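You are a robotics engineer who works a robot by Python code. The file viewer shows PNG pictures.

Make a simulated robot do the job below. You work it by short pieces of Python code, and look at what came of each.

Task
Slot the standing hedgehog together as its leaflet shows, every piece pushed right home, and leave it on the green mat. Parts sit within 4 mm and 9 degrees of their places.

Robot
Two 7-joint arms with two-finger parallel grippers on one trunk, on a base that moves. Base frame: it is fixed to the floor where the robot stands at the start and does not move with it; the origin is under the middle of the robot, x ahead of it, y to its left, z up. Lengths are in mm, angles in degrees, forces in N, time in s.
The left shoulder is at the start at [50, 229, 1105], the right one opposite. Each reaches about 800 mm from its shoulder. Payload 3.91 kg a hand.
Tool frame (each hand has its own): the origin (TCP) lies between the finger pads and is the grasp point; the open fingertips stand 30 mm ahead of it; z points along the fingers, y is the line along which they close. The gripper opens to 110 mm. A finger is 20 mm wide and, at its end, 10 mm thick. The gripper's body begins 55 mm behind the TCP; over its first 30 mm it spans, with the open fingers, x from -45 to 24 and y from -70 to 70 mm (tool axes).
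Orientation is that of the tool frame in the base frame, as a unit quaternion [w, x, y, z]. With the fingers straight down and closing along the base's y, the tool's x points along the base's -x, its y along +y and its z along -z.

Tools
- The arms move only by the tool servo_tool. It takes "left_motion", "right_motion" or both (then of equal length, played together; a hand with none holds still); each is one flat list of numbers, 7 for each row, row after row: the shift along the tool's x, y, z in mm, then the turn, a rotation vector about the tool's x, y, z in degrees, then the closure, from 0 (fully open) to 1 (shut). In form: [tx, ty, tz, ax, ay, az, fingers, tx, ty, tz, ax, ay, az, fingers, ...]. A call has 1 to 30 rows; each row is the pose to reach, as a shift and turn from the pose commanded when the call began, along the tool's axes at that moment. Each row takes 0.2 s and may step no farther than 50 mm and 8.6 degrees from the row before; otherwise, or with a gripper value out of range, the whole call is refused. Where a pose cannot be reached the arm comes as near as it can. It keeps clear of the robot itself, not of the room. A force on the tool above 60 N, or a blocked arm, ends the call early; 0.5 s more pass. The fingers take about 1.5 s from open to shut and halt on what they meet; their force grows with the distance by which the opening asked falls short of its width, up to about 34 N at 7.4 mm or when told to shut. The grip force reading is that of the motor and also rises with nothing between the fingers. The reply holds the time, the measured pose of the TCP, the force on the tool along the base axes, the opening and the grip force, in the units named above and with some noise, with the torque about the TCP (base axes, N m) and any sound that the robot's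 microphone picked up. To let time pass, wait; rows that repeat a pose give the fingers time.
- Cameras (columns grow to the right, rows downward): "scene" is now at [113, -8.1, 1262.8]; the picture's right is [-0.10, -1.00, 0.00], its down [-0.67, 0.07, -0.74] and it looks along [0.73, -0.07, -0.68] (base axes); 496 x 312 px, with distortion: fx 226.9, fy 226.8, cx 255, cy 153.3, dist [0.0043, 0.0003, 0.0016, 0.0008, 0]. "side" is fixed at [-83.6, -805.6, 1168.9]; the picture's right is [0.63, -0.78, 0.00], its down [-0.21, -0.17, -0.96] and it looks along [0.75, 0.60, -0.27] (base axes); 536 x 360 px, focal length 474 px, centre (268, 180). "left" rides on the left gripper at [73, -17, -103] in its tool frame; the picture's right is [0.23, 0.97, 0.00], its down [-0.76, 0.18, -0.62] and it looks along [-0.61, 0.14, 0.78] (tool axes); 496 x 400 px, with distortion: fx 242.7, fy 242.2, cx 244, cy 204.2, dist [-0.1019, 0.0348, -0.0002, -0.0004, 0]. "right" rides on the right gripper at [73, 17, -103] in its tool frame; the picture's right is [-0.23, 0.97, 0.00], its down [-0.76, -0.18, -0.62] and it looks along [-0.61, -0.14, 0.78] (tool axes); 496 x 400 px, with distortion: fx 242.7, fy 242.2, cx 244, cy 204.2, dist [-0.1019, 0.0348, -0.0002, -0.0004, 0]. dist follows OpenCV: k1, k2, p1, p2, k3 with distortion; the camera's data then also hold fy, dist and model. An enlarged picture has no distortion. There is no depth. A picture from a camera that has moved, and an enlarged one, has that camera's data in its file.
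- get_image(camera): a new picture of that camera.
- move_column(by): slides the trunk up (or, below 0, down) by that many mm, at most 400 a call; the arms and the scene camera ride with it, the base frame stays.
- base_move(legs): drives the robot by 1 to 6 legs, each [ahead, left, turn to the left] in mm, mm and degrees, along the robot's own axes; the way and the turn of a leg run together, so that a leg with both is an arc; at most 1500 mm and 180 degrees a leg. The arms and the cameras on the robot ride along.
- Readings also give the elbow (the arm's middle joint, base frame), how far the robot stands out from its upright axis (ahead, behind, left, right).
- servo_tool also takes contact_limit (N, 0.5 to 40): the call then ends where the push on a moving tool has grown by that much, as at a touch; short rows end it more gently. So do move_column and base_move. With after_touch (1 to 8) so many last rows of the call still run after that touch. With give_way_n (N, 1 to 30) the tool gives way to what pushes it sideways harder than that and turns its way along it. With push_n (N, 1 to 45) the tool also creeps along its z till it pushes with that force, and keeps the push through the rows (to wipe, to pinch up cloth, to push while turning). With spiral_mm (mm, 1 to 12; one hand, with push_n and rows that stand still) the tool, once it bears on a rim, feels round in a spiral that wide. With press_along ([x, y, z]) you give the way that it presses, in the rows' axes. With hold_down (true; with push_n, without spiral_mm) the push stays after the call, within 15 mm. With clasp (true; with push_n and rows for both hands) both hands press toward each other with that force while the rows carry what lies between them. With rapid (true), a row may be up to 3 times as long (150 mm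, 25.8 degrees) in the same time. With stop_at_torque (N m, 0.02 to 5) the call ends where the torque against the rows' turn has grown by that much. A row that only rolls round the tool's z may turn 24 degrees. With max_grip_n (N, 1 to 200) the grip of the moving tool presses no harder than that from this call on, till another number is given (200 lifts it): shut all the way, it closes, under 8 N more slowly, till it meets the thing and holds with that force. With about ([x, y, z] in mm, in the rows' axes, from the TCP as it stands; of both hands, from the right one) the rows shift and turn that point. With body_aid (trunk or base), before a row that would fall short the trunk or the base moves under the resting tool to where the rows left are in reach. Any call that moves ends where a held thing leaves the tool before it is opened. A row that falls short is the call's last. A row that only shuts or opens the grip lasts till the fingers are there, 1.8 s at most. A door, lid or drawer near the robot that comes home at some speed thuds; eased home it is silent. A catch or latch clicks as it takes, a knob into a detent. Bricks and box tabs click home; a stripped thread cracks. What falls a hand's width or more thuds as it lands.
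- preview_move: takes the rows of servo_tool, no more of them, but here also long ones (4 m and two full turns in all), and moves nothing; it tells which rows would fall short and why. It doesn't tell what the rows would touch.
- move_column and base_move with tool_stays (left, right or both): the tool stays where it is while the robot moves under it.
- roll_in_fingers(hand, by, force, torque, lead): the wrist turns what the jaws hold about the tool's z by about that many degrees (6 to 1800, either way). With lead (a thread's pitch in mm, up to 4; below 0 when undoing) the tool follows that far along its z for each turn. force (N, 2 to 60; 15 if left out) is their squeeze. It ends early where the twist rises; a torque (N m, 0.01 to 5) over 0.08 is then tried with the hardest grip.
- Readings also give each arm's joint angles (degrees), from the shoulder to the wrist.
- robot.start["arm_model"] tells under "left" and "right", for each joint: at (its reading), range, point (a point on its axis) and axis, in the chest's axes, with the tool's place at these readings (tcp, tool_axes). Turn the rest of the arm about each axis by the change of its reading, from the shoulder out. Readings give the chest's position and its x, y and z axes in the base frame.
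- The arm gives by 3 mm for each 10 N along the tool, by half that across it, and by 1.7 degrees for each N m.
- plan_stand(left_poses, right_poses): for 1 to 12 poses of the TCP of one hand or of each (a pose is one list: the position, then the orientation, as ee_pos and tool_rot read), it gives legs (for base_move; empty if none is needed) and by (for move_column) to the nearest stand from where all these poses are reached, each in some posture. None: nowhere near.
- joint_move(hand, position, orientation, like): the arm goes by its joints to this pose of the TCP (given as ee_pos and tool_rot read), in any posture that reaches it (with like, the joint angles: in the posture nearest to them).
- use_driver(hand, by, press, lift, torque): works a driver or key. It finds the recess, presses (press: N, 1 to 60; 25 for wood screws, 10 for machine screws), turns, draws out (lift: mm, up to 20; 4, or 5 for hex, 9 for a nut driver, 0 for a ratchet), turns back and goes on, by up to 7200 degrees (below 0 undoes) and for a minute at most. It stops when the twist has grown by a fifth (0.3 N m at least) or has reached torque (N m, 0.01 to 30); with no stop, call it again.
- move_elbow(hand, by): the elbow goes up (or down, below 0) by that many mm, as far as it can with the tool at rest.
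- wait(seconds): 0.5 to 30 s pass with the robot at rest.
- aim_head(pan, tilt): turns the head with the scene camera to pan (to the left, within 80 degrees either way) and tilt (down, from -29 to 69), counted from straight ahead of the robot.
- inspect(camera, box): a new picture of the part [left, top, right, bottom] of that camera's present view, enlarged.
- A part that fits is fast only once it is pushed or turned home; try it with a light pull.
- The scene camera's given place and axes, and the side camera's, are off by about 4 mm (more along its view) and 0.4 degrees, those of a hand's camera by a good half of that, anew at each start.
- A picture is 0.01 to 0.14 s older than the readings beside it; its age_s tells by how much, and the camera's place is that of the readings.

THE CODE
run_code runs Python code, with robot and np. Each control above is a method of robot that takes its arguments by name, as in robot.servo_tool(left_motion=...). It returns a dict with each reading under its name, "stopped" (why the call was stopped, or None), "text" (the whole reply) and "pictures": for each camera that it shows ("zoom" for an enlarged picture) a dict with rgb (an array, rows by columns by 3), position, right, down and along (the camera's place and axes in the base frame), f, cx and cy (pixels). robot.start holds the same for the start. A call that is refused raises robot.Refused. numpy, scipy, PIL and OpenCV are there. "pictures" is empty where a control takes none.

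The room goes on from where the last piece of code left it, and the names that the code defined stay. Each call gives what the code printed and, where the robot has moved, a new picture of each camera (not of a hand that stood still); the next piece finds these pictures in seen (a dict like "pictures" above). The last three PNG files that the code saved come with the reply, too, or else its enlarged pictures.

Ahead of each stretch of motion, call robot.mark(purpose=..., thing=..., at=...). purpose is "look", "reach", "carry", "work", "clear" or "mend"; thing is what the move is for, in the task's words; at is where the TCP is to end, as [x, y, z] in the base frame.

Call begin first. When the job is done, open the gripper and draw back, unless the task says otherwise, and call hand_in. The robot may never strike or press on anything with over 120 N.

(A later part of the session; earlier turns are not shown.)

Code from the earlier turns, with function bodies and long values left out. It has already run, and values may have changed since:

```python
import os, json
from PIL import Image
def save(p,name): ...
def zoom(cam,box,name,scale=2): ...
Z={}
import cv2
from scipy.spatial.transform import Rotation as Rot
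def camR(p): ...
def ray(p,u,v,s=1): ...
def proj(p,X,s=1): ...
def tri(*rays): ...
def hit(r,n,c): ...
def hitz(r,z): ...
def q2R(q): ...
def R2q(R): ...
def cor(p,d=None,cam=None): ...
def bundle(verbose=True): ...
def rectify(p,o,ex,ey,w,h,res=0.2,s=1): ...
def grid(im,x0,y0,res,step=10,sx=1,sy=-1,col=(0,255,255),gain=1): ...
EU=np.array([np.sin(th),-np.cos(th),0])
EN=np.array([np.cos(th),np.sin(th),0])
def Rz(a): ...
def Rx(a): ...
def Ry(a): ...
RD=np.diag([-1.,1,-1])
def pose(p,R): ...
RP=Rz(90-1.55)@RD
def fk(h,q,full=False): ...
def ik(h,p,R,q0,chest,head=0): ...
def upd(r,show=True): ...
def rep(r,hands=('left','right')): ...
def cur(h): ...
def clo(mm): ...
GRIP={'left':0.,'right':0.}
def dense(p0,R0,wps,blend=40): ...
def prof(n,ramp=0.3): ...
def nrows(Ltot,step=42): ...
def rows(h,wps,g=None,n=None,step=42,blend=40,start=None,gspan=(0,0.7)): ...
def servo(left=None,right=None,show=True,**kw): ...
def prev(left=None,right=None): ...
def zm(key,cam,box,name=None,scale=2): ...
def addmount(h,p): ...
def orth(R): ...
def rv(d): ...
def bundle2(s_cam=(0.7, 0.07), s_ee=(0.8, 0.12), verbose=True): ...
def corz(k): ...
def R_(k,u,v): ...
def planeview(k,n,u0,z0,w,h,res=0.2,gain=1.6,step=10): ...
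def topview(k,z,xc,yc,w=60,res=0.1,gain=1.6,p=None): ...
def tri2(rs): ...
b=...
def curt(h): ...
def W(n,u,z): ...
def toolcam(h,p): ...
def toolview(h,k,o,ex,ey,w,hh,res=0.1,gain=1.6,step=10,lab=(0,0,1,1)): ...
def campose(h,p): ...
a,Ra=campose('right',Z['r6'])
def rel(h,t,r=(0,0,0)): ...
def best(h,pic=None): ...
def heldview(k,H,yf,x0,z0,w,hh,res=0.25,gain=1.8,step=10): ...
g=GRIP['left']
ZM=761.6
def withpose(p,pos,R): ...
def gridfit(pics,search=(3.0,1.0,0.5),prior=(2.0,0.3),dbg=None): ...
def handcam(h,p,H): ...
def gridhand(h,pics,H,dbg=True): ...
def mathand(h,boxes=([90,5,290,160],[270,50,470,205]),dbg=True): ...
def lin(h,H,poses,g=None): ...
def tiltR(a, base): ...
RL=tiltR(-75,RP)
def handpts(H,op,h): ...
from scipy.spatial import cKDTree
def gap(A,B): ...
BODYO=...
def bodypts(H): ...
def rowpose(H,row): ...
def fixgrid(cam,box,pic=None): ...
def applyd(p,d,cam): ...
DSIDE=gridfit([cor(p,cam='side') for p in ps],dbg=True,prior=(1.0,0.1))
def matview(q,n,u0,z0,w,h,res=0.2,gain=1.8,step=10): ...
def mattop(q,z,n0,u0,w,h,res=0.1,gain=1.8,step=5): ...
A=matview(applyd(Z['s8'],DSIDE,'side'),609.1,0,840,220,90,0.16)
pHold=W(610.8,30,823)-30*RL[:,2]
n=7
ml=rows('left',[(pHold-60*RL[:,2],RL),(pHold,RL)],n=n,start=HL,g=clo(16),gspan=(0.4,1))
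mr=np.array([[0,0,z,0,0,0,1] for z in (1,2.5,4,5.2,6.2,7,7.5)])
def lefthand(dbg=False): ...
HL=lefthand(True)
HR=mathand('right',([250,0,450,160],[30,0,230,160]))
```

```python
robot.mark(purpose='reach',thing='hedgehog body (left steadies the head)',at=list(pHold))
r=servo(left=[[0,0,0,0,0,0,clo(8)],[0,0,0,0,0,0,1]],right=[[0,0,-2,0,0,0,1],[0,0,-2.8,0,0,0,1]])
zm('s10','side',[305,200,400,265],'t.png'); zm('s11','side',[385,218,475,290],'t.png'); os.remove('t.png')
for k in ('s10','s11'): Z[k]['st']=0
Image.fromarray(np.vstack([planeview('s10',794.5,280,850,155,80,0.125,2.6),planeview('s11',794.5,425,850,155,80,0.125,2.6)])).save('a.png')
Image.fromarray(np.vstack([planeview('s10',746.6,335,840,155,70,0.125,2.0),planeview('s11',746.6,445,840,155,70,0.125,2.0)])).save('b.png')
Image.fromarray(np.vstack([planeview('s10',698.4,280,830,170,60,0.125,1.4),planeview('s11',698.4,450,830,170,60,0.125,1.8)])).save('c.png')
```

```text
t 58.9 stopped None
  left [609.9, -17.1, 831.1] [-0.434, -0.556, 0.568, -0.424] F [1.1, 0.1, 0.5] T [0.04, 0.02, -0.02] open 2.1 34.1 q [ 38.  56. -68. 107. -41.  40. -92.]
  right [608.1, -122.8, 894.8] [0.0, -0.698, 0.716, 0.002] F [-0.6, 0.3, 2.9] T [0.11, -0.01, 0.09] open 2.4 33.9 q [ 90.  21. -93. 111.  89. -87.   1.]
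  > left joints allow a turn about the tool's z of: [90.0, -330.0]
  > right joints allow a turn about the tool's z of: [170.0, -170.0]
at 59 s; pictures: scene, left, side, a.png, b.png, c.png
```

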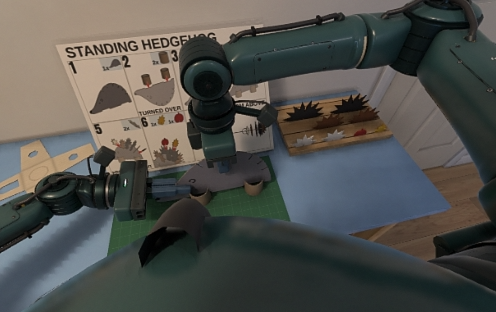

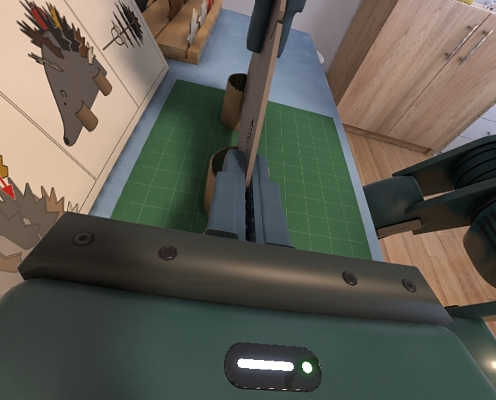

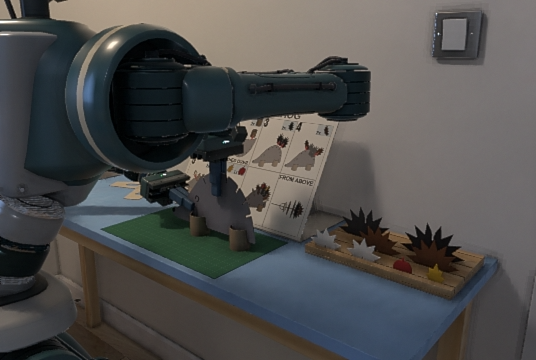

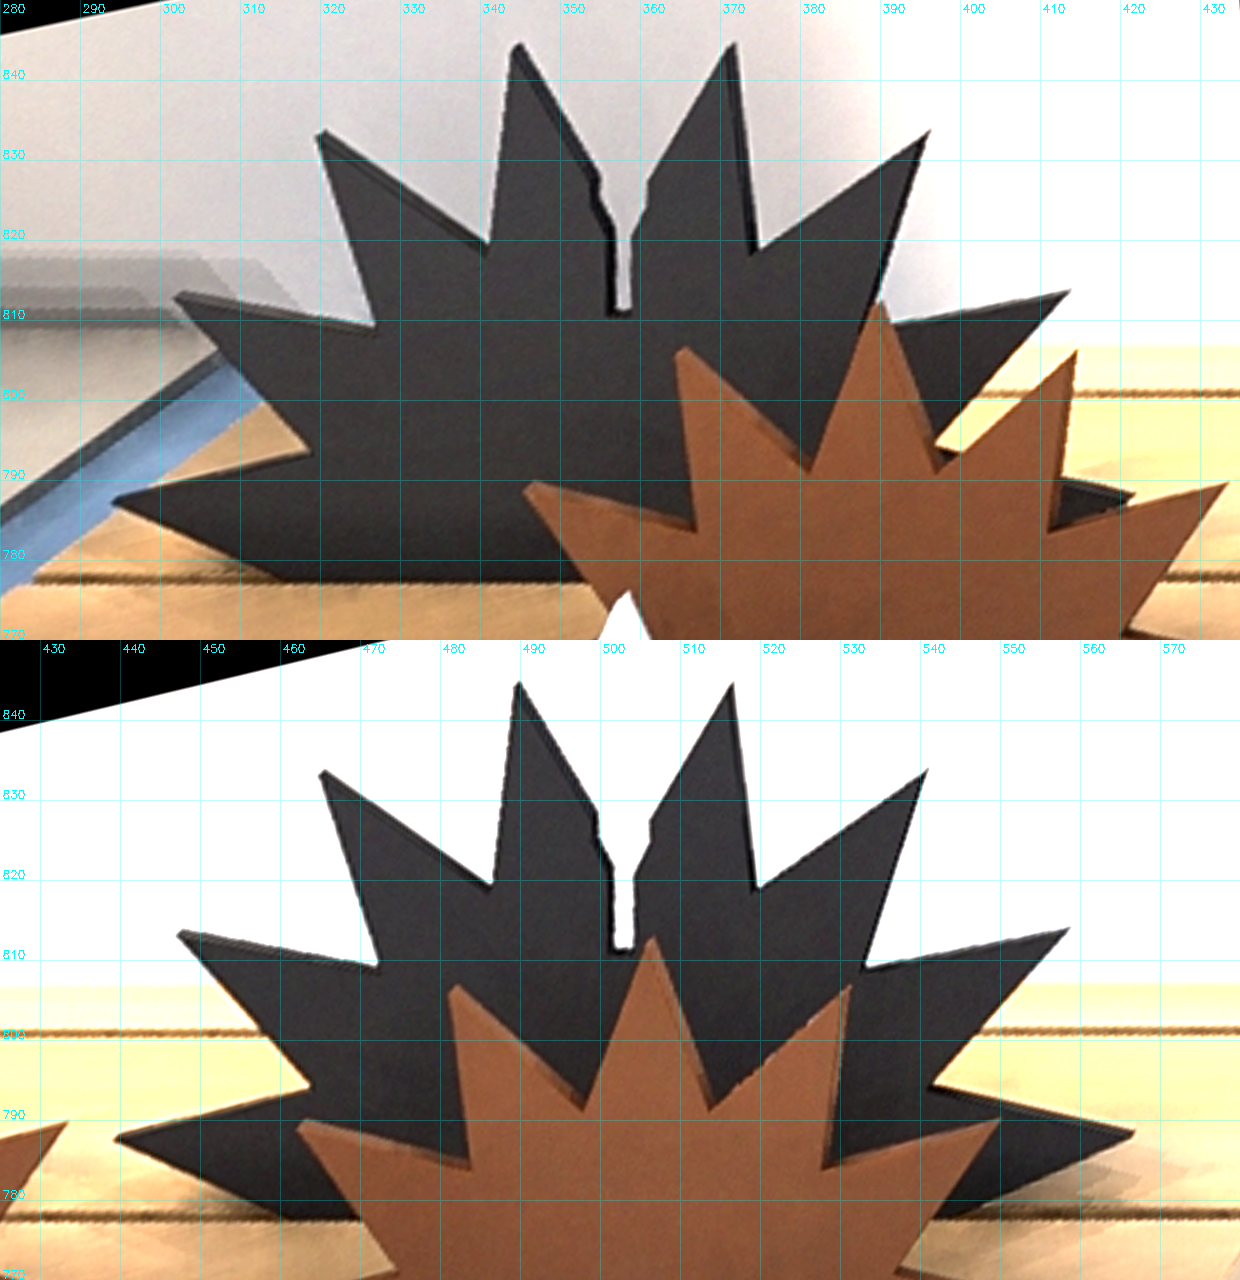

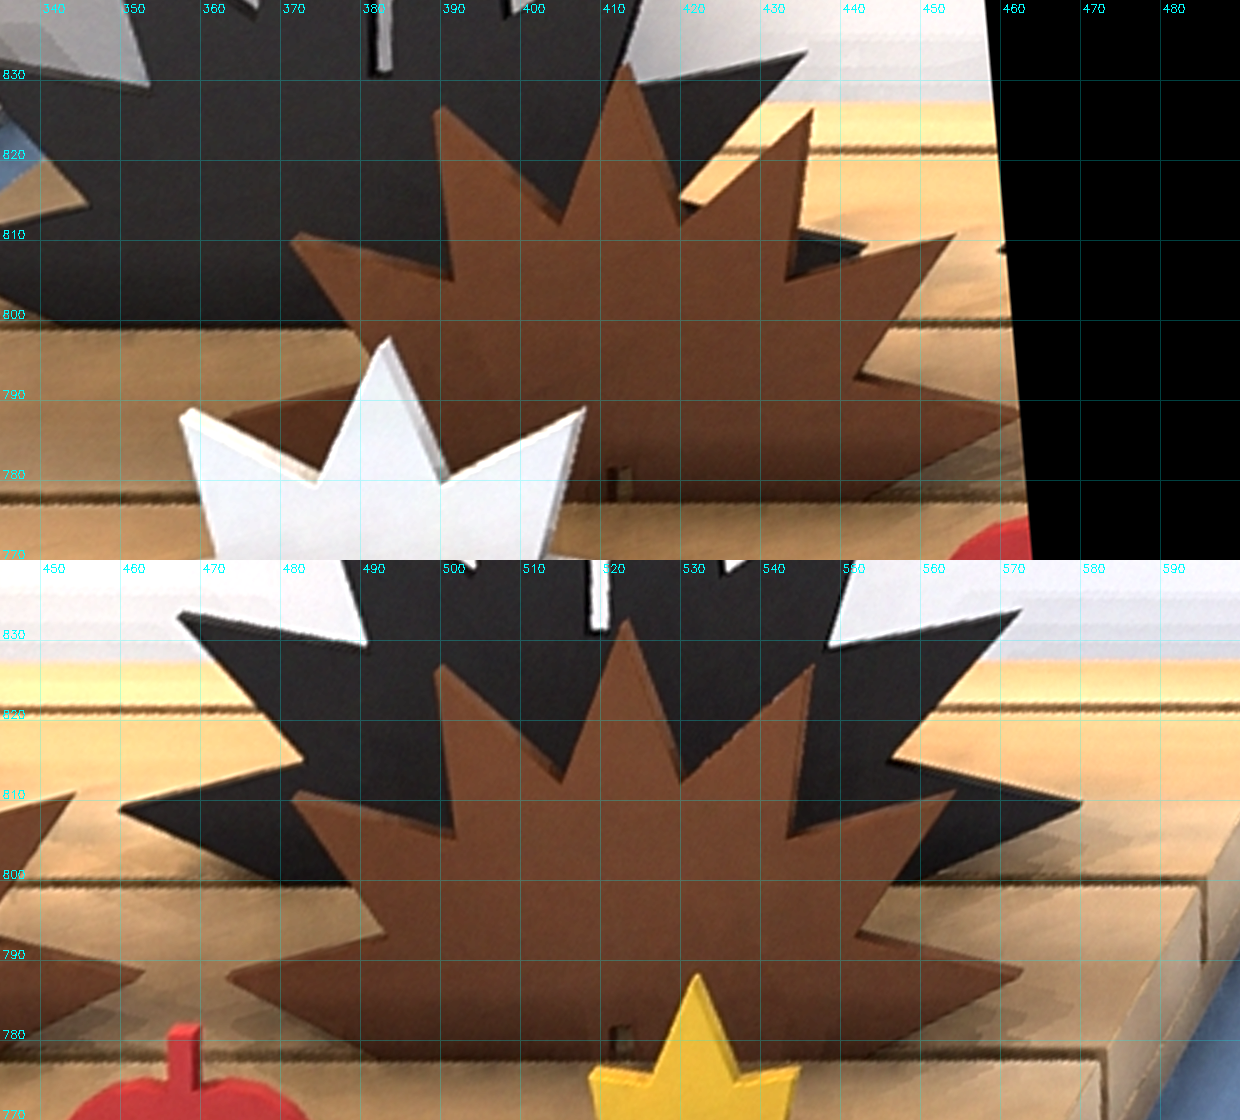

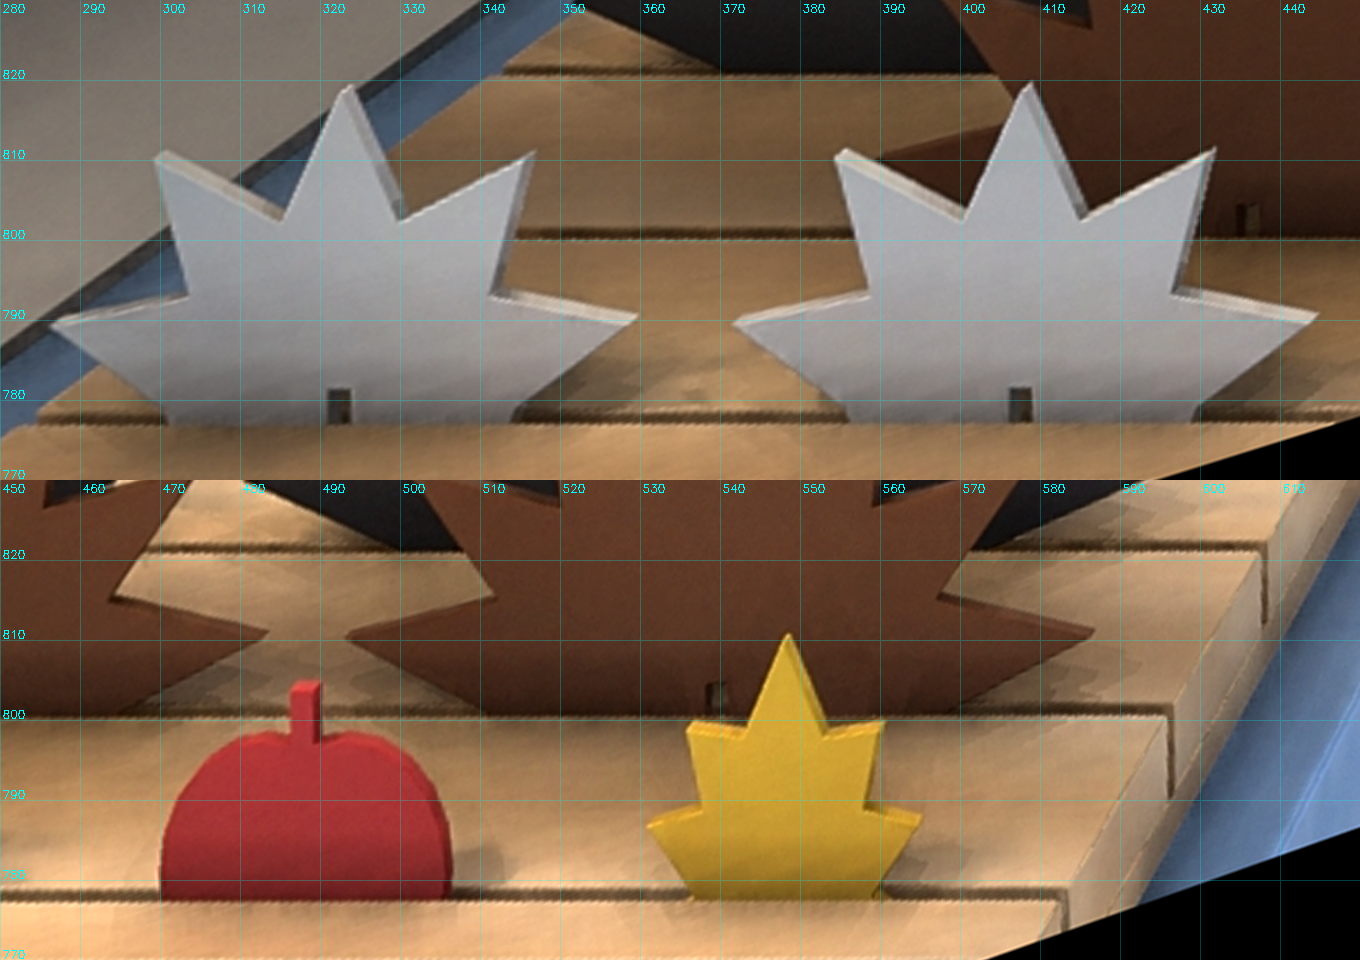

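```python
from matplotlib.path import Path as MPath
def fillpoly(o,st=3):
    o=np.array(o,float); e=np.vstack([np.linspace(o[i],o[(i+1)%len(o)],max(2,int(np.linalg.norm(o[i]-o[(i+1)%len(o)])/1.5))) for i in range(len(o))])
    g=np.stack(np.meshgrid(np.arange(o[:,0].min(),o[:,0].max(),st),np.arange(o[:,1].min(),o[:,1].max(),st)),-1).reshape(-1,2)
    return np.vstack([e,g[MPath(o).contains_points(g)]])
def sym(h): return [(a,b) for a,b in h]+[(-a,b) for a,b in h[::-1] if a!=0]
# outlines: (across, height over the slot's end)
SHAPE={'black':sym([(1.5,29.5),(3.5,45),(13.5,62.8),(16,37.3),(38,51.7),(30.5,27.3),(55.5,31.7),(38.5,12.3),(63,6.2),(20,-16)]),
 'brown':sym([(0,50),(7.4,30.5),(23,44.6),(20.7,23.5),(41,28.7),(29,11.5),(49.3,6.3),(15,-16)]),
 'white':sym([(0,37.2),(7.3,20.8),(23.2,29),(19,11.3),(36,8.2),(12,-16)]),
 'apple':sym([(1.3,29.5),(1.3,22),(7,23),(14,18),(17.8,6),(16,-4),(8,-10)]),
 'leaf':sym([(0,35.3),(5,22.3),(12,24.3),(10,13.3),(16.8,11.5),(8,-10)])}
SP={k:fillpoly(v) for k,v in SHAPE.items()}
UP=np.array([0,0,1.])
RACK={'bkL':('black',795.7,357.4),'bkR':('black',795.7,502.6),'brL':('brown',747.8,412.5),'brR':('brown',747.8,522.6),'whL':('white',699.6,322.5),'whR':('white',699.6,407.5),'apple':('apple',699.6,487.7),'leaf':('leaf',699.6,547.8)}
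SEATZ={'black':781.5,'brown':781.5,'white':781.5,'apple':775.2,'leaf':775.2}
WORLD={k:W(n,u,SEATZ[t])+SP[t][:,:1]*EU+SP[t][:,1:]*UP for k,(t,n,u) in RACK.items()}
a=np.linspace(0,1,40)[:,None,None]; b=np.linspace(-165,250,70)[None,:,None]
WORLD['leaflet']=((715+145*a)*EN+(763+262*a)*UP+b*EU).reshape(-1,3)
g=np.stack(np.meshgrid(np.linspace(683,866,40),np.linspace(283,583,60)),-1).reshape(-1,2); WORLD['rack']=g[:,:1]*EN+g[:,1:]*EU+777.3*UP
bp=fillpoly(BODYO); WORLD['body']=W(611,106,897.9)+bp[:,:1]*EU-bp[:,1:]*UP
HL=lefthand(); WORLD['lefthand']=handpts(HL,2.4,'left')
HELD={'pts':None}
def check(h,H,m,skip=(),per=False):
    res={}; P=[]; last=np.r_[np.zeros(6),GRIP[h]]
    for row in m:
        for w in (0.33,0.66,1):
            rr=last+(row-last)*w; Hh=rowpose(H,rr); p=handpts(Hh,max(2.4,110*(1-rr[6])),h)
            if HELD['pts'] is not None: p=np.vstack([p,Hh[0]+HELD['pts']@Hh[1].T])
            P.append(p)
        last=row
    for k,v in WORLD.items():
        if k in skip: continue
        T=cKDTree(v); d=np.array([T.query(p,distance_upper_bound=60)[0].min() for p in P])
        if d.min()<60: res[k]=(round(float(d.min()),1),int(d.argmin()//3)+1)
    res['wall']=round(float(909-max((p@EN).max() for p in P)),1); res['table']=round(float(min(p[:,2].min() for p in P)-ZM),1)
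    print('  rows',len(m),'gaps',res)
robot.mark(purpose='clear',thing='hedgehog body',at=list(W(611.3,106,965)))
r=servo(right=[[0,0,0,0,0,0,clo(20)]],show=False)
HR=mathand('right',([250,0,450,160],[30,0,230,160]))
zm('r10','right',[180,0,280,190],'b.png')
hov=W(795.7,357.4,884)
mr=rows('right',[(HR[0]+[0,0,80],RP),(W(740,345,950),RP),(hov+[0,0,25],RP),(hov,RP)],start=HR,blend=[25,60,25],step=44)
check('right',HR,mr); prev(right=mr)
```

```text
Traceback (most recent call last):
  File "code57", line 1, in <module>
    from matplotlib.path import Path as MPath
ModuleNotFoundError: No module named 'matplotlib'
at 59 s; pictures: none, as the robot has not moved
```

```python
def fillpoly(o,st=3):
    o=np.array(o,float); e=np.vstack([np.linspace(o[i],o[(i+1)%len(o)],max(2,int(np.linalg.norm(o[i]-o[(i+1)%len(o)])/1.5))) for i in range(len(o))])
    g=np.stack(np.meshgrid(np.arange(o[:,0].min(),o[:,0].max(),st),np.arange(o[:,1].min(),o[:,1].max(),st)),-1).reshape(-1,2)
    c=o.astype(np.float32); return np.vstack([e,g[[cv2.pointPolygonTest(c,(float(x),float(y)),False)>0 for x,y in g]]])
def sym(h): return [(a,b) for a,b in h]+[(-a,b) for a,b in h[::-1] if a!=0]
# outlines: (across, height over the slot's end)
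SHAPE={'black':sym([(1.5,29.5),(3.5,45),(13.5,62.8),(16,37.3),(38,51.7),(30.5,27.3),(55.5,31.7),(38.5,12.3),(63,6.2),(20,-16)]),
 'brown':sym([(0,50),(7.4,30.5),(23,44.6),(20.7,23.5),(41,28.7),(29,11.5),(49.3,6.3),(15,-16)]),
 'white':sym([(0,37.2),(7.3,20.8),(23.2,29),(19,11.3),(36,8.2),(12,-16)]),
 'apple':sym([(1.3,29.5),(1.3,22),(7,23),(14,18),(17.8,6),(16,-4),(8,-10)]),
 'leaf':sym([(0,35.3),(5,22.3),(12,24.3),(10,13.3),(16.8,11.5),(8,-10)])}
SP={k:fillpoly(v) for k,v in SHAPE.items()}
UP=np.array([0,0,1.])
RACK={'bkL':('black',795.7,357.4),'bkR':('black',795.7,502.6),'brL':('brown',747.8,412.5),'brR':('brown',747.8,522.6),'whL':('white',699.6,322.5),'whR':('white',699.6,407.5),'apple':('apple',699.6,487.7),'leaf':('leaf',699.6,547.8)}
SEATZ={'black':781.5,'brown':781.5,'white':781.5,'apple':775.2,'leaf':775.2}
WORLD={k:W(n,u,SEATZ[t])+SP[t][:,:1]*EU+SP[t][:,1:]*UP for k,(t,n,u) in RACK.items()}
a=np.linspace(0,1,40)[:,None,None]; b=np.linspace(-165,250,70)[None,:,None]
WORLD['leaflet']=((715+145*a)*EN+(763+262*a)*UP+b*EU).reshape(-1,3)
g=np.stack(np.meshgrid(np.linspace(683,866,40),np.linspace(283,583,60)),-1).reshape(-1,2); WORLD['rack']=g[:,:1]*EN+g[:,1:]*EU+777.3*UP
bp=fillpoly(BODYO); WORLD['body']=W(611,106,897.9)+bp[:,:1]*EU-bp[:,1:]*UP
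HL=lefthand(); WORLD['lefthand']=handpts(HL,2.4,'left')
HELD={'pts':None}
def check(h,H,m,skip=(),per=False):
    res={}; P=[]; last=np.r_[np.zeros(6),GRIP[h]]
    for row in m:
        for w in (0.33,0.66,1):
            rr=last+(row-last)*w; Hh=rowpose(H,rr); p=handpts(Hh,max(2.4,110*(1-rr[6])),h)
            if HELD['pts'] is not None: p=np.vstack([p,Hh[0]+HELD['pts']@Hh[1].T])
            P.append(p)
        last=row
    for k,v in WORLD.items():
        if k in skip: continue
        T=cKDTree(v); d=np.array([T.query(p,distance_upper_bound=60)[0].min() for p in P])
        if d.min()<60: res[k]=(round(float(d.min()),1),int(d.argmin()//3)+1)
    res['wall']=round(float(909-max((p@EN).max() for p in P)),1); res['table']=round(float(min(p[:,2].min() for p in P)-ZM),1)
    print('  rows',len(m),'gaps',res)
robot.mark(purpose='clear',thing='hedgehog body',at=list(W(611.3,106,965)))
r=servo(right=[[0,0,0,0,0,0,clo(20)]],show=False)
HR=mathand('right',([250,0,450,160],[30,0,230,160]))
zm('r10','right',[180,0,280,190],'b.png')
hov=W(795.7,357.4,884)
mr=rows('right',[(HR[0]+[0,0,80],RP),(W(740,345,950),RP),(hov+[0,0,25],RP),(hov,RP)],start=HR,blend=[25,60,25],step=44)
check('right',HR,mr); prev(right=mr)
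```

```text
left n 611.01 u 0.91 z 830.49 turn from RL [0.23 0.07 0.05]
  grid: 730 samples, median 0.03 mm, change [-0.   -0.28  0.68 -0.02 -0.   -0.08]
  right n 611.32 u 105.68 z 893.80 turn from RP [-0.21  0.29  0.05]
  rows 14 gaps {'bkL': (14.4, 14), 'brL': (45.2, 14), 'body': (9.6, 1), 'wall': 56.3, 'table': 92.4}
every row is in reach
at 60 s; pictures: scene, right, side, b.png
```

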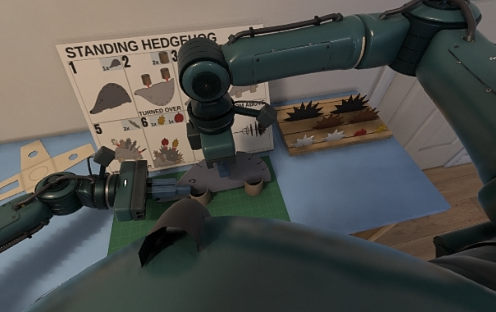

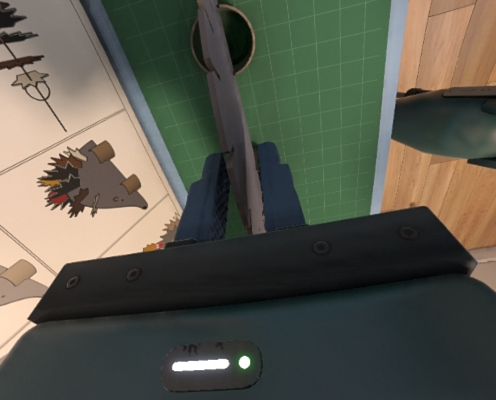

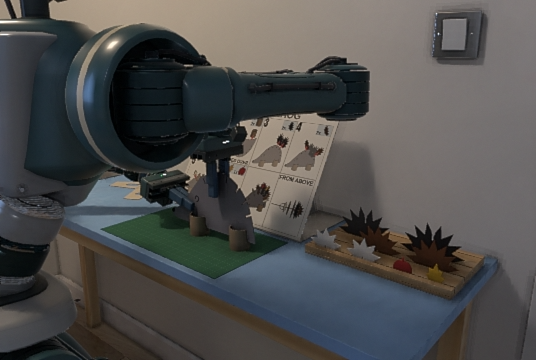

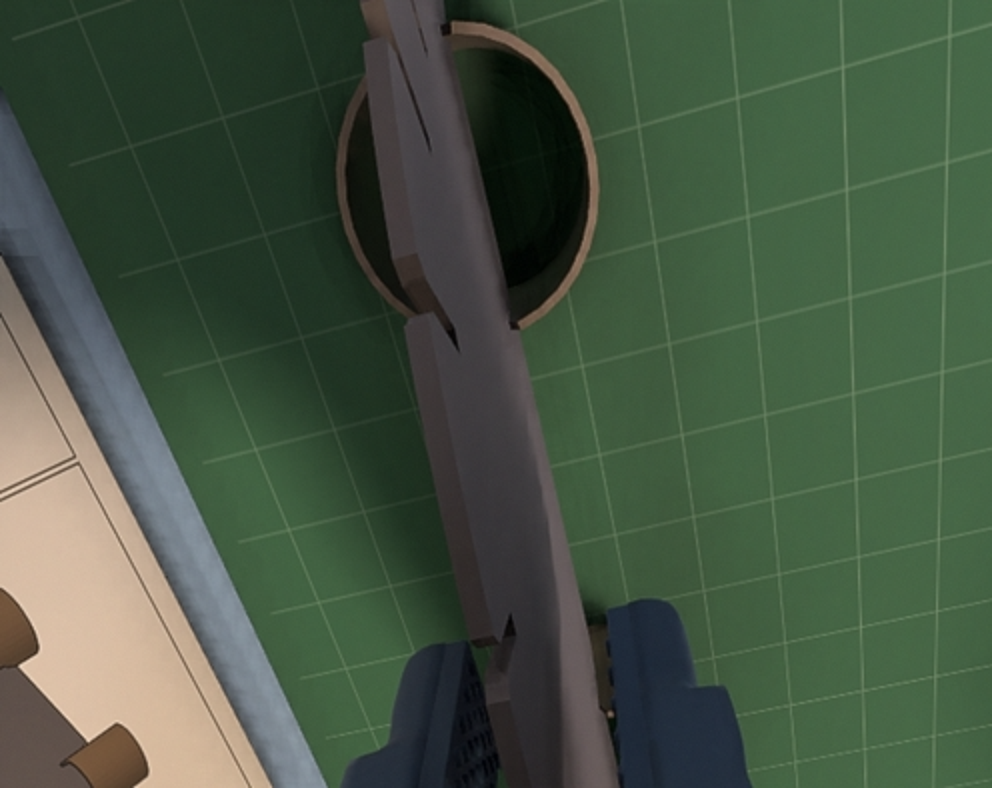

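```python
robot.mark(purpose='reach',thing='first black spine fan',at=list(W(795.7,357.4,833)))
r=servo(right=mr)
def rackview(name='a.png'):
    zm('rk','right',[140,0,360,215],'t.png'); os.remove('t.png')
    H=best('right',Z['rk']); print('  hand n %.2f u %.2f z %.2f'%(H[0]@EN,H[0]@EU,H[0][2]),np.degrees(Rot.from_matrix(H[1]@RP.T).as_rotvec()))
    q=handcam('right',Z['rk'],H); n0,u0=H[0]@EN,H[0]@EU
    im=rectify(q,W(n0+20,u0-110,777.3),EU,-EN,200,40,0.1); im=cv2.resize(im,(1000,400),interpolation=cv2.INTER_AREA)
    im=np.clip(im*1.8,0,255).astype(np.uint8)
    for v in range(int(np.ceil(n0-20)),int(n0+20)+1):
        y=int(round((n0+20-v)*10))
        if v%2==0: cv2.line(im,(0,y),(1000,y),(0,255,255),1) if v%10==0 else [cv2.line(im,(x,y),(x+12,y),(0,255,255),1) for x in range(0,1000,100)]; cv2.putText(im,str(v),(14,y+4),0,.35,(0,255,255),1)
    Image.fromarray(im).save(name); return H
H=rackview()
zm('s12','side',[180,165,262,240],'t.png'); zm('c11','scene',[185,135,285,200],'t.png'); os.remove('t.png')
ps=[robot.inspect(camera='scene',box=b)['pictures']['zoom'] for b in ([110,175,200,235],[205,160,295,222])]
DSC=gridfit([cor(p,cam='scene') for p in ps],dbg=True,prior=(1.0,0.1))
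Image.fromarray(matview(applyd(Z['s12'],DSIDE,'side'),609.9,50,925,160,105,0.125,2.0,5)).save('b.png')
Image.fromarray(matview(applyd(Z['c11'],DSC,'scene'),609.9,50,925,160,105,0.125,2.0,5)).save('c.png')
```

```text
t 63.1 stopped None
  left [609.7, -16.9, 831.1] [-0.435, -0.556, 0.568, -0.424] F [-0.7, -0.5, 3.1] T [-0.05, 0.01, 0.0] open 2.0 34.0 q [ 39.  56. -68. 108. -41.  40. -92.]
  right [785.8, -377.8, 883.7] [0.003, -0.699, 0.715, 0.001] F [0.8, -0.2, 0.1] T [0.02, -0.02, -0.03] open 20.3 0.1 q [ 88.  44. -92.  78.  89. -86. -54.]
  > right joints allow a turn about the tool's z of: [220.0, -110.0]
  hand n 796.81 u 357.40 z 883.72 [ 0.35 -0.1   0.18]
  grid: 529 samples, median 0.03 mm, change [ 1.41  0.09  0.02  0.04  0.04 -0.16]
at 63 s; pictures: scene, right, side, a.png, b.png, c.png
```

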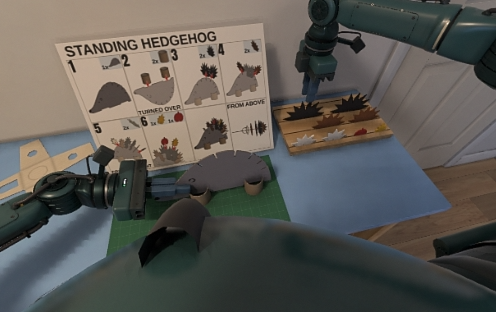

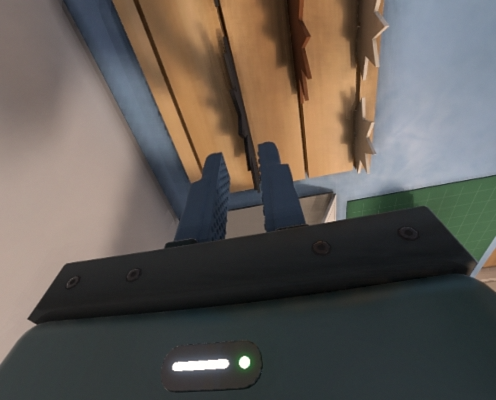

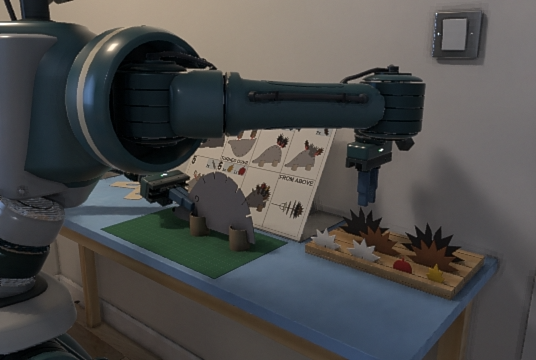

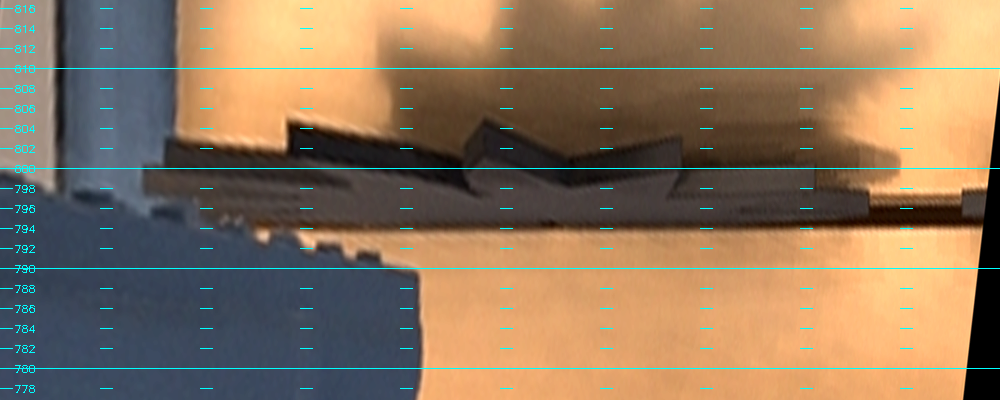

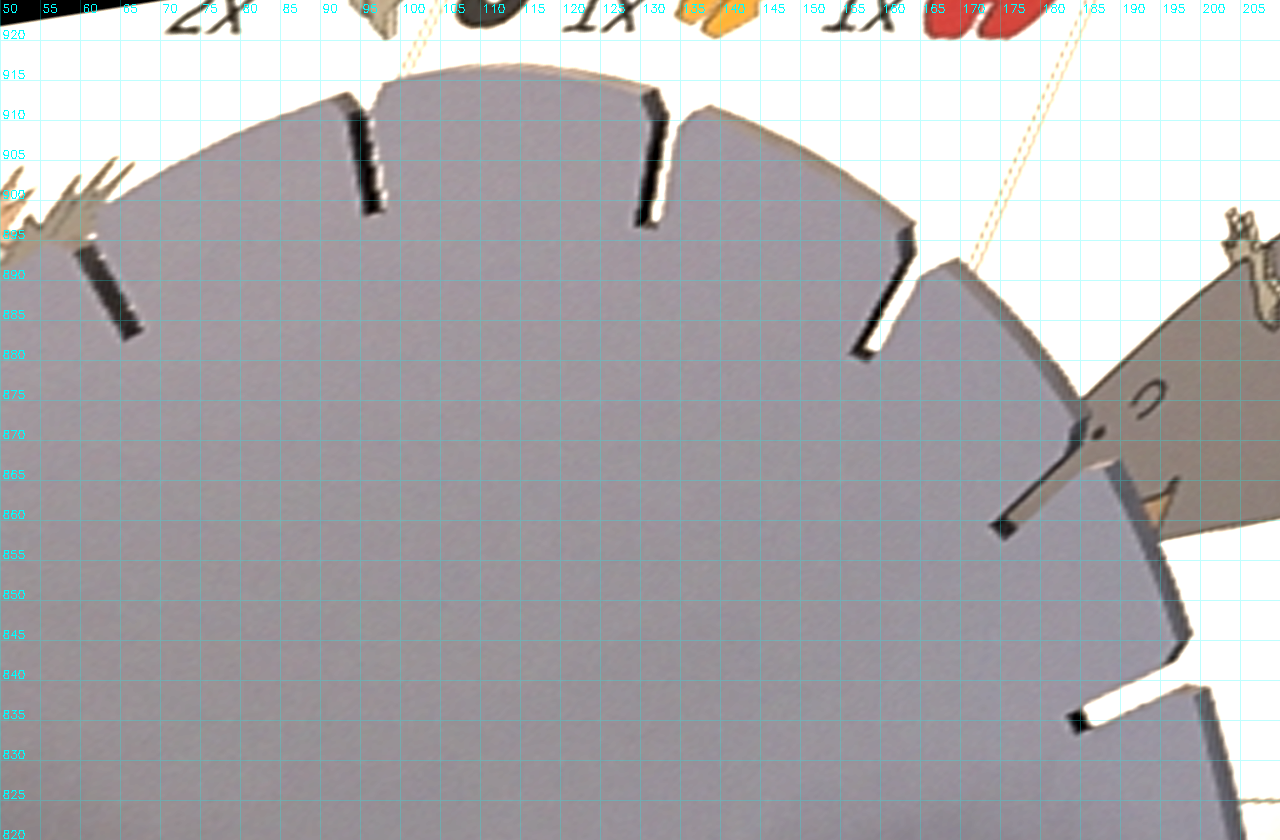

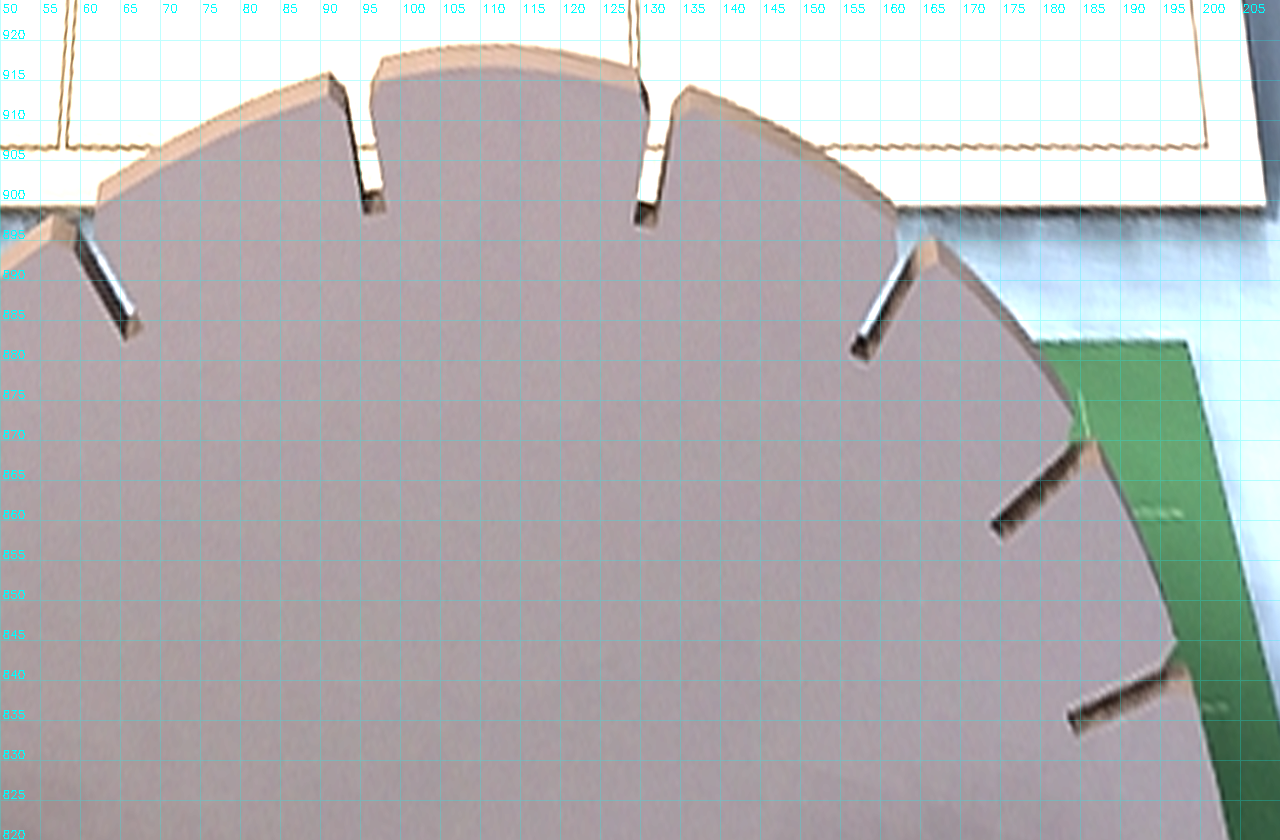

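```python
NB=611.15
SLOT={1:(66.6,883.3,-29.0),2:(96.7,898.3,-9.8),3:(130.6,896.8,10.0),4:(157.4,880.6,29.3),5:(174.5,858.7,46.5),6:(184.1,834.4,63.7)}
RD2=Rz(-1.55)@RD
def sdir(k): a=np.radians(SLOT[k][2]); return EU*np.sin(a)+UP*np.cos(a)
def sbot(k): return W(NB,SLOT[k][0],SLOT[k][1])
def RI(k): return tiltR(SLOT[k][2],RD2)
def pick(name,H,n,u,z,g=12):
    t=RACK[name][0]
    m=rows('right',[(W(n,u,(H[0][2]+z)/2),RP),(W(n,u,z),RP)],start=H,g=clo(g),n=4,gspan=(0.2,1))
    check('right',H,m,skip=(name,))
    r=servo(right=m,show=False)
    r=servo(right=[[0,0,0,0,0,0,1]],show=False); rep(r,('right',))
    H2=best('right'); print('  gripped at n %.2f u %.2f z %.2f'%(H2[0]@EN,H2[0]@EU,H2[0][2]))
    HELD.update(name=name,type=t,seat=np.array([RACK[name][2]-u,0,z-SEATZ[t]]))
    HELD['pts']=HELD['seat']+np.c_[SP[t][:,0],np.zeros(len(SP[t])),-SP[t][:,1]]; WORLD.pop(name); return H2
H=pick('bkL',H,795.8,357.4,833)
def hoverpose(k,d=40): return sbot(k)+d*sdir(k)-RI(k)@HELD['seat'],RI(k)
hp=hoverpose(3)
mr=rows('right',[(H[0]+[0,0,100],RP),(W(700,290,985),Rz(-35)@RP),(hp[0]+25*sdir(3),hp[1]),hp],start=H,blend=[35,60,20],step=44)
check('right',H,mr); prev(right=mr)
```

```text
rows 4 gaps {'brL': (31.0, 3), 'rack': (25.7, 4), 'wall': 55.3, 'table': 41.4}
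t 64.8 stopped None
  right [785.0, -378.2, 833.9] [-0.001, -0.698, 0.716, -0.002] F [-1.1, 0.6, -0.9] T [-0.02, 0.04, 0.0] open 1.9 33.9 q [ 83.  43. -92.  77.  86. -82. -54.]
  > left_mean force: [0.08, -0.19, 2.95]
  > right_mean force: [-0.88, 0.21, 0.16]
  > right joints allow a turn about the tool's z of: [220.0, -110.0]
  gripped at n 795.43 u 358.14 z 833.53
  rows 21 gaps {'bkR': (18.5, 1), 'brL': (36.5, 1), 'leaflet': (28.2, 7), 'rack': (0.1, 2), 'body': (9.1, 21), 'wall': 56.6, 'table': 6.0}
every row is in reach
at 65 s; pictures: scene, right, side
```

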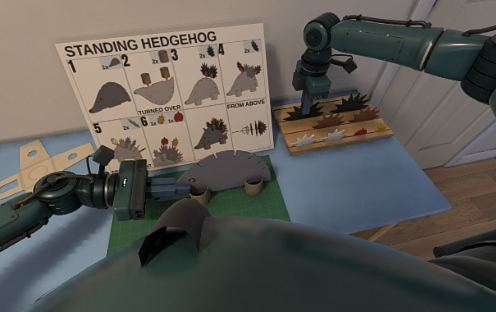

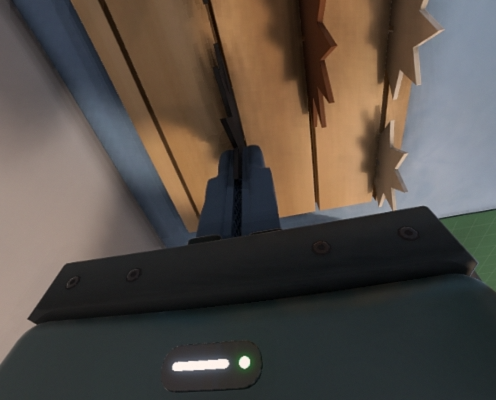

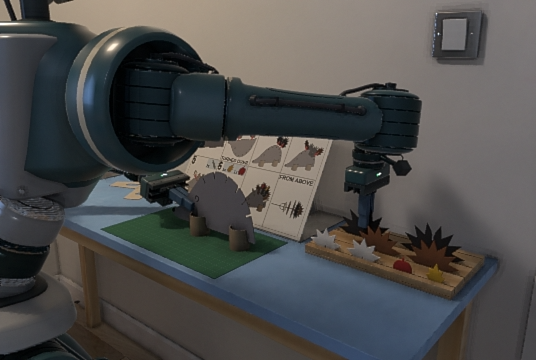

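```python
robot.mark(purpose='carry',thing='first black spine fan',at=list(hp[0]))
r=servo(right=mr)
def righthand(Rref,boxes=([100,0,330,170],[250,0,480,170]),dbg=True):
    ps=[robot.inspect(camera='right',box=b)['pictures']['zoom'] for b in boxes]
    H0_=best('right',ps[0])
    try: H=gridhand('right',ps,H0_,dbg)
    except Exception as e: print('  no grid',e); H=H0_
    print('  right n %.2f u %.2f z %.2f'%(H[0]@EN,H[0]@EU,H[0][2]),'turn',np.degrees(Rot.from_matrix(H[1]@Rref.T).as_rotvec())); return H
def boxaround(cam,X,half):
    p=seen[cam] if cam=='side' else robot.get_image(camera=cam)['pictures'][cam]
    u,v=proj(cor(p,cam=cam),X)[0]; h,w=p['rgb'].shape[:2]; hx=half; hy=half*h/w
    u=np.clip(u,hx,w-hx); v=np.clip(v,hy,h-hy); return [float(u-hx),float(v-hy),float(u+hx),float(v+hy)]
def snap(cam,X,half):
    p=robot.inspect(camera=cam,box=boxaround(cam,X,half))['pictures']['zoom']; return p
def planeim(q,H,o,ex,ey,x0,y0,w,h,res,gain=2.2,step=5):
    p,R=H; ex=np.array(ex,float); ey=np.array(ey,float)
    im=rectify(q,p+R@(np.array(o,float)+x0*ex+y0*ey),R@ex,R@ey,w,h,res); return grid(im,x0,y0,res,step,sx=1,sy=1,gain=gain)
def hoverlook(k,H):
    zs=HELD['seat'][2]; X=H[0]+H[1]@HELD['seat']
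    qs=applyd(snap('side',X,45),DSIDE,'side'); qr=handcam('right',snap('right',X+H[1]@np.array([0,0,22]),60),H)
    # the fan's rear face seen by the side camera; the body's front face seen by the hand camera, both in tool axes
    A=planeim(qs,H,[0,-1.2,0],[1,0,0],[0,0,1],-40,zs-35,80,70,0.125)
    xb=(W(NB-1.25,*SLOT[k][:2])-H[0])@H[1][:,0]
    B=planeim(qr,H,[xb,0,0],[0,1,0],[0,0,1],-15,zs+10,30,35,0.0625,step=2)
    Image.fromarray(np.hstack([A,B])).save('a.png'); Image.fromarray(qr['rgb']).resize((992,800),Image.BICUBIC).save('b.png'); Image.fromarray(qs['rgb']).resize((1072,720),Image.BICUBIC).save('c.png')
    print('  expected in tool axes: slot bottom',H[1].T@(sbot(k)-H[0]),'mouth',H[1].T@(sbot(k)+16*sdir(k)-H[0]),'fan seat',HELD['seat'])
H=righthand(RI(3)); HL=lefthand(); hoverlook(3,H)
```

```text
t 69.3 stopped None
  left [609.8, -16.7, 831.1] [-0.435, -0.556, 0.568, -0.424] F [-0.3, 0.0, 2.6] T [-0.05, 0.04, 0.0] open 2.0 33.6 q [ 38.  56. -68. 107. -41.  40. -93.]
  right [605.2, -160.2, 988.3] [-0.001, 0.015, 0.996, 0.086] F [0.0, 0.0, -0.3] T [-0.02, 0.0, 0.01] open 2.1 33.6 q [ 99.  34. -86. 117. 102. -84.  85.]
  > right joints allow a turn about the tool's z of: [90.0, -260.0]
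  grid: 1351 samples, median 0.04 mm, change [ 1.33 -0.65 -0.1  -0.01 -0.01 -0.05]
  right n 611.50 u 144.64 z 987.20 turn [-0.12  0.21 -0.23]
  left n 610.94 u 0.60 z 830.44 turn from RL [0.17 0.06 0.01]
  expected in tool axes: slot bottom [ 0.08 -1.67 91.47] mouth [ 0.12 -1.71 75.47] fan seat [ 0.   0.  51.5]
at 69 s; pictures: scene, right, side, a.png, b.png, c.png
```

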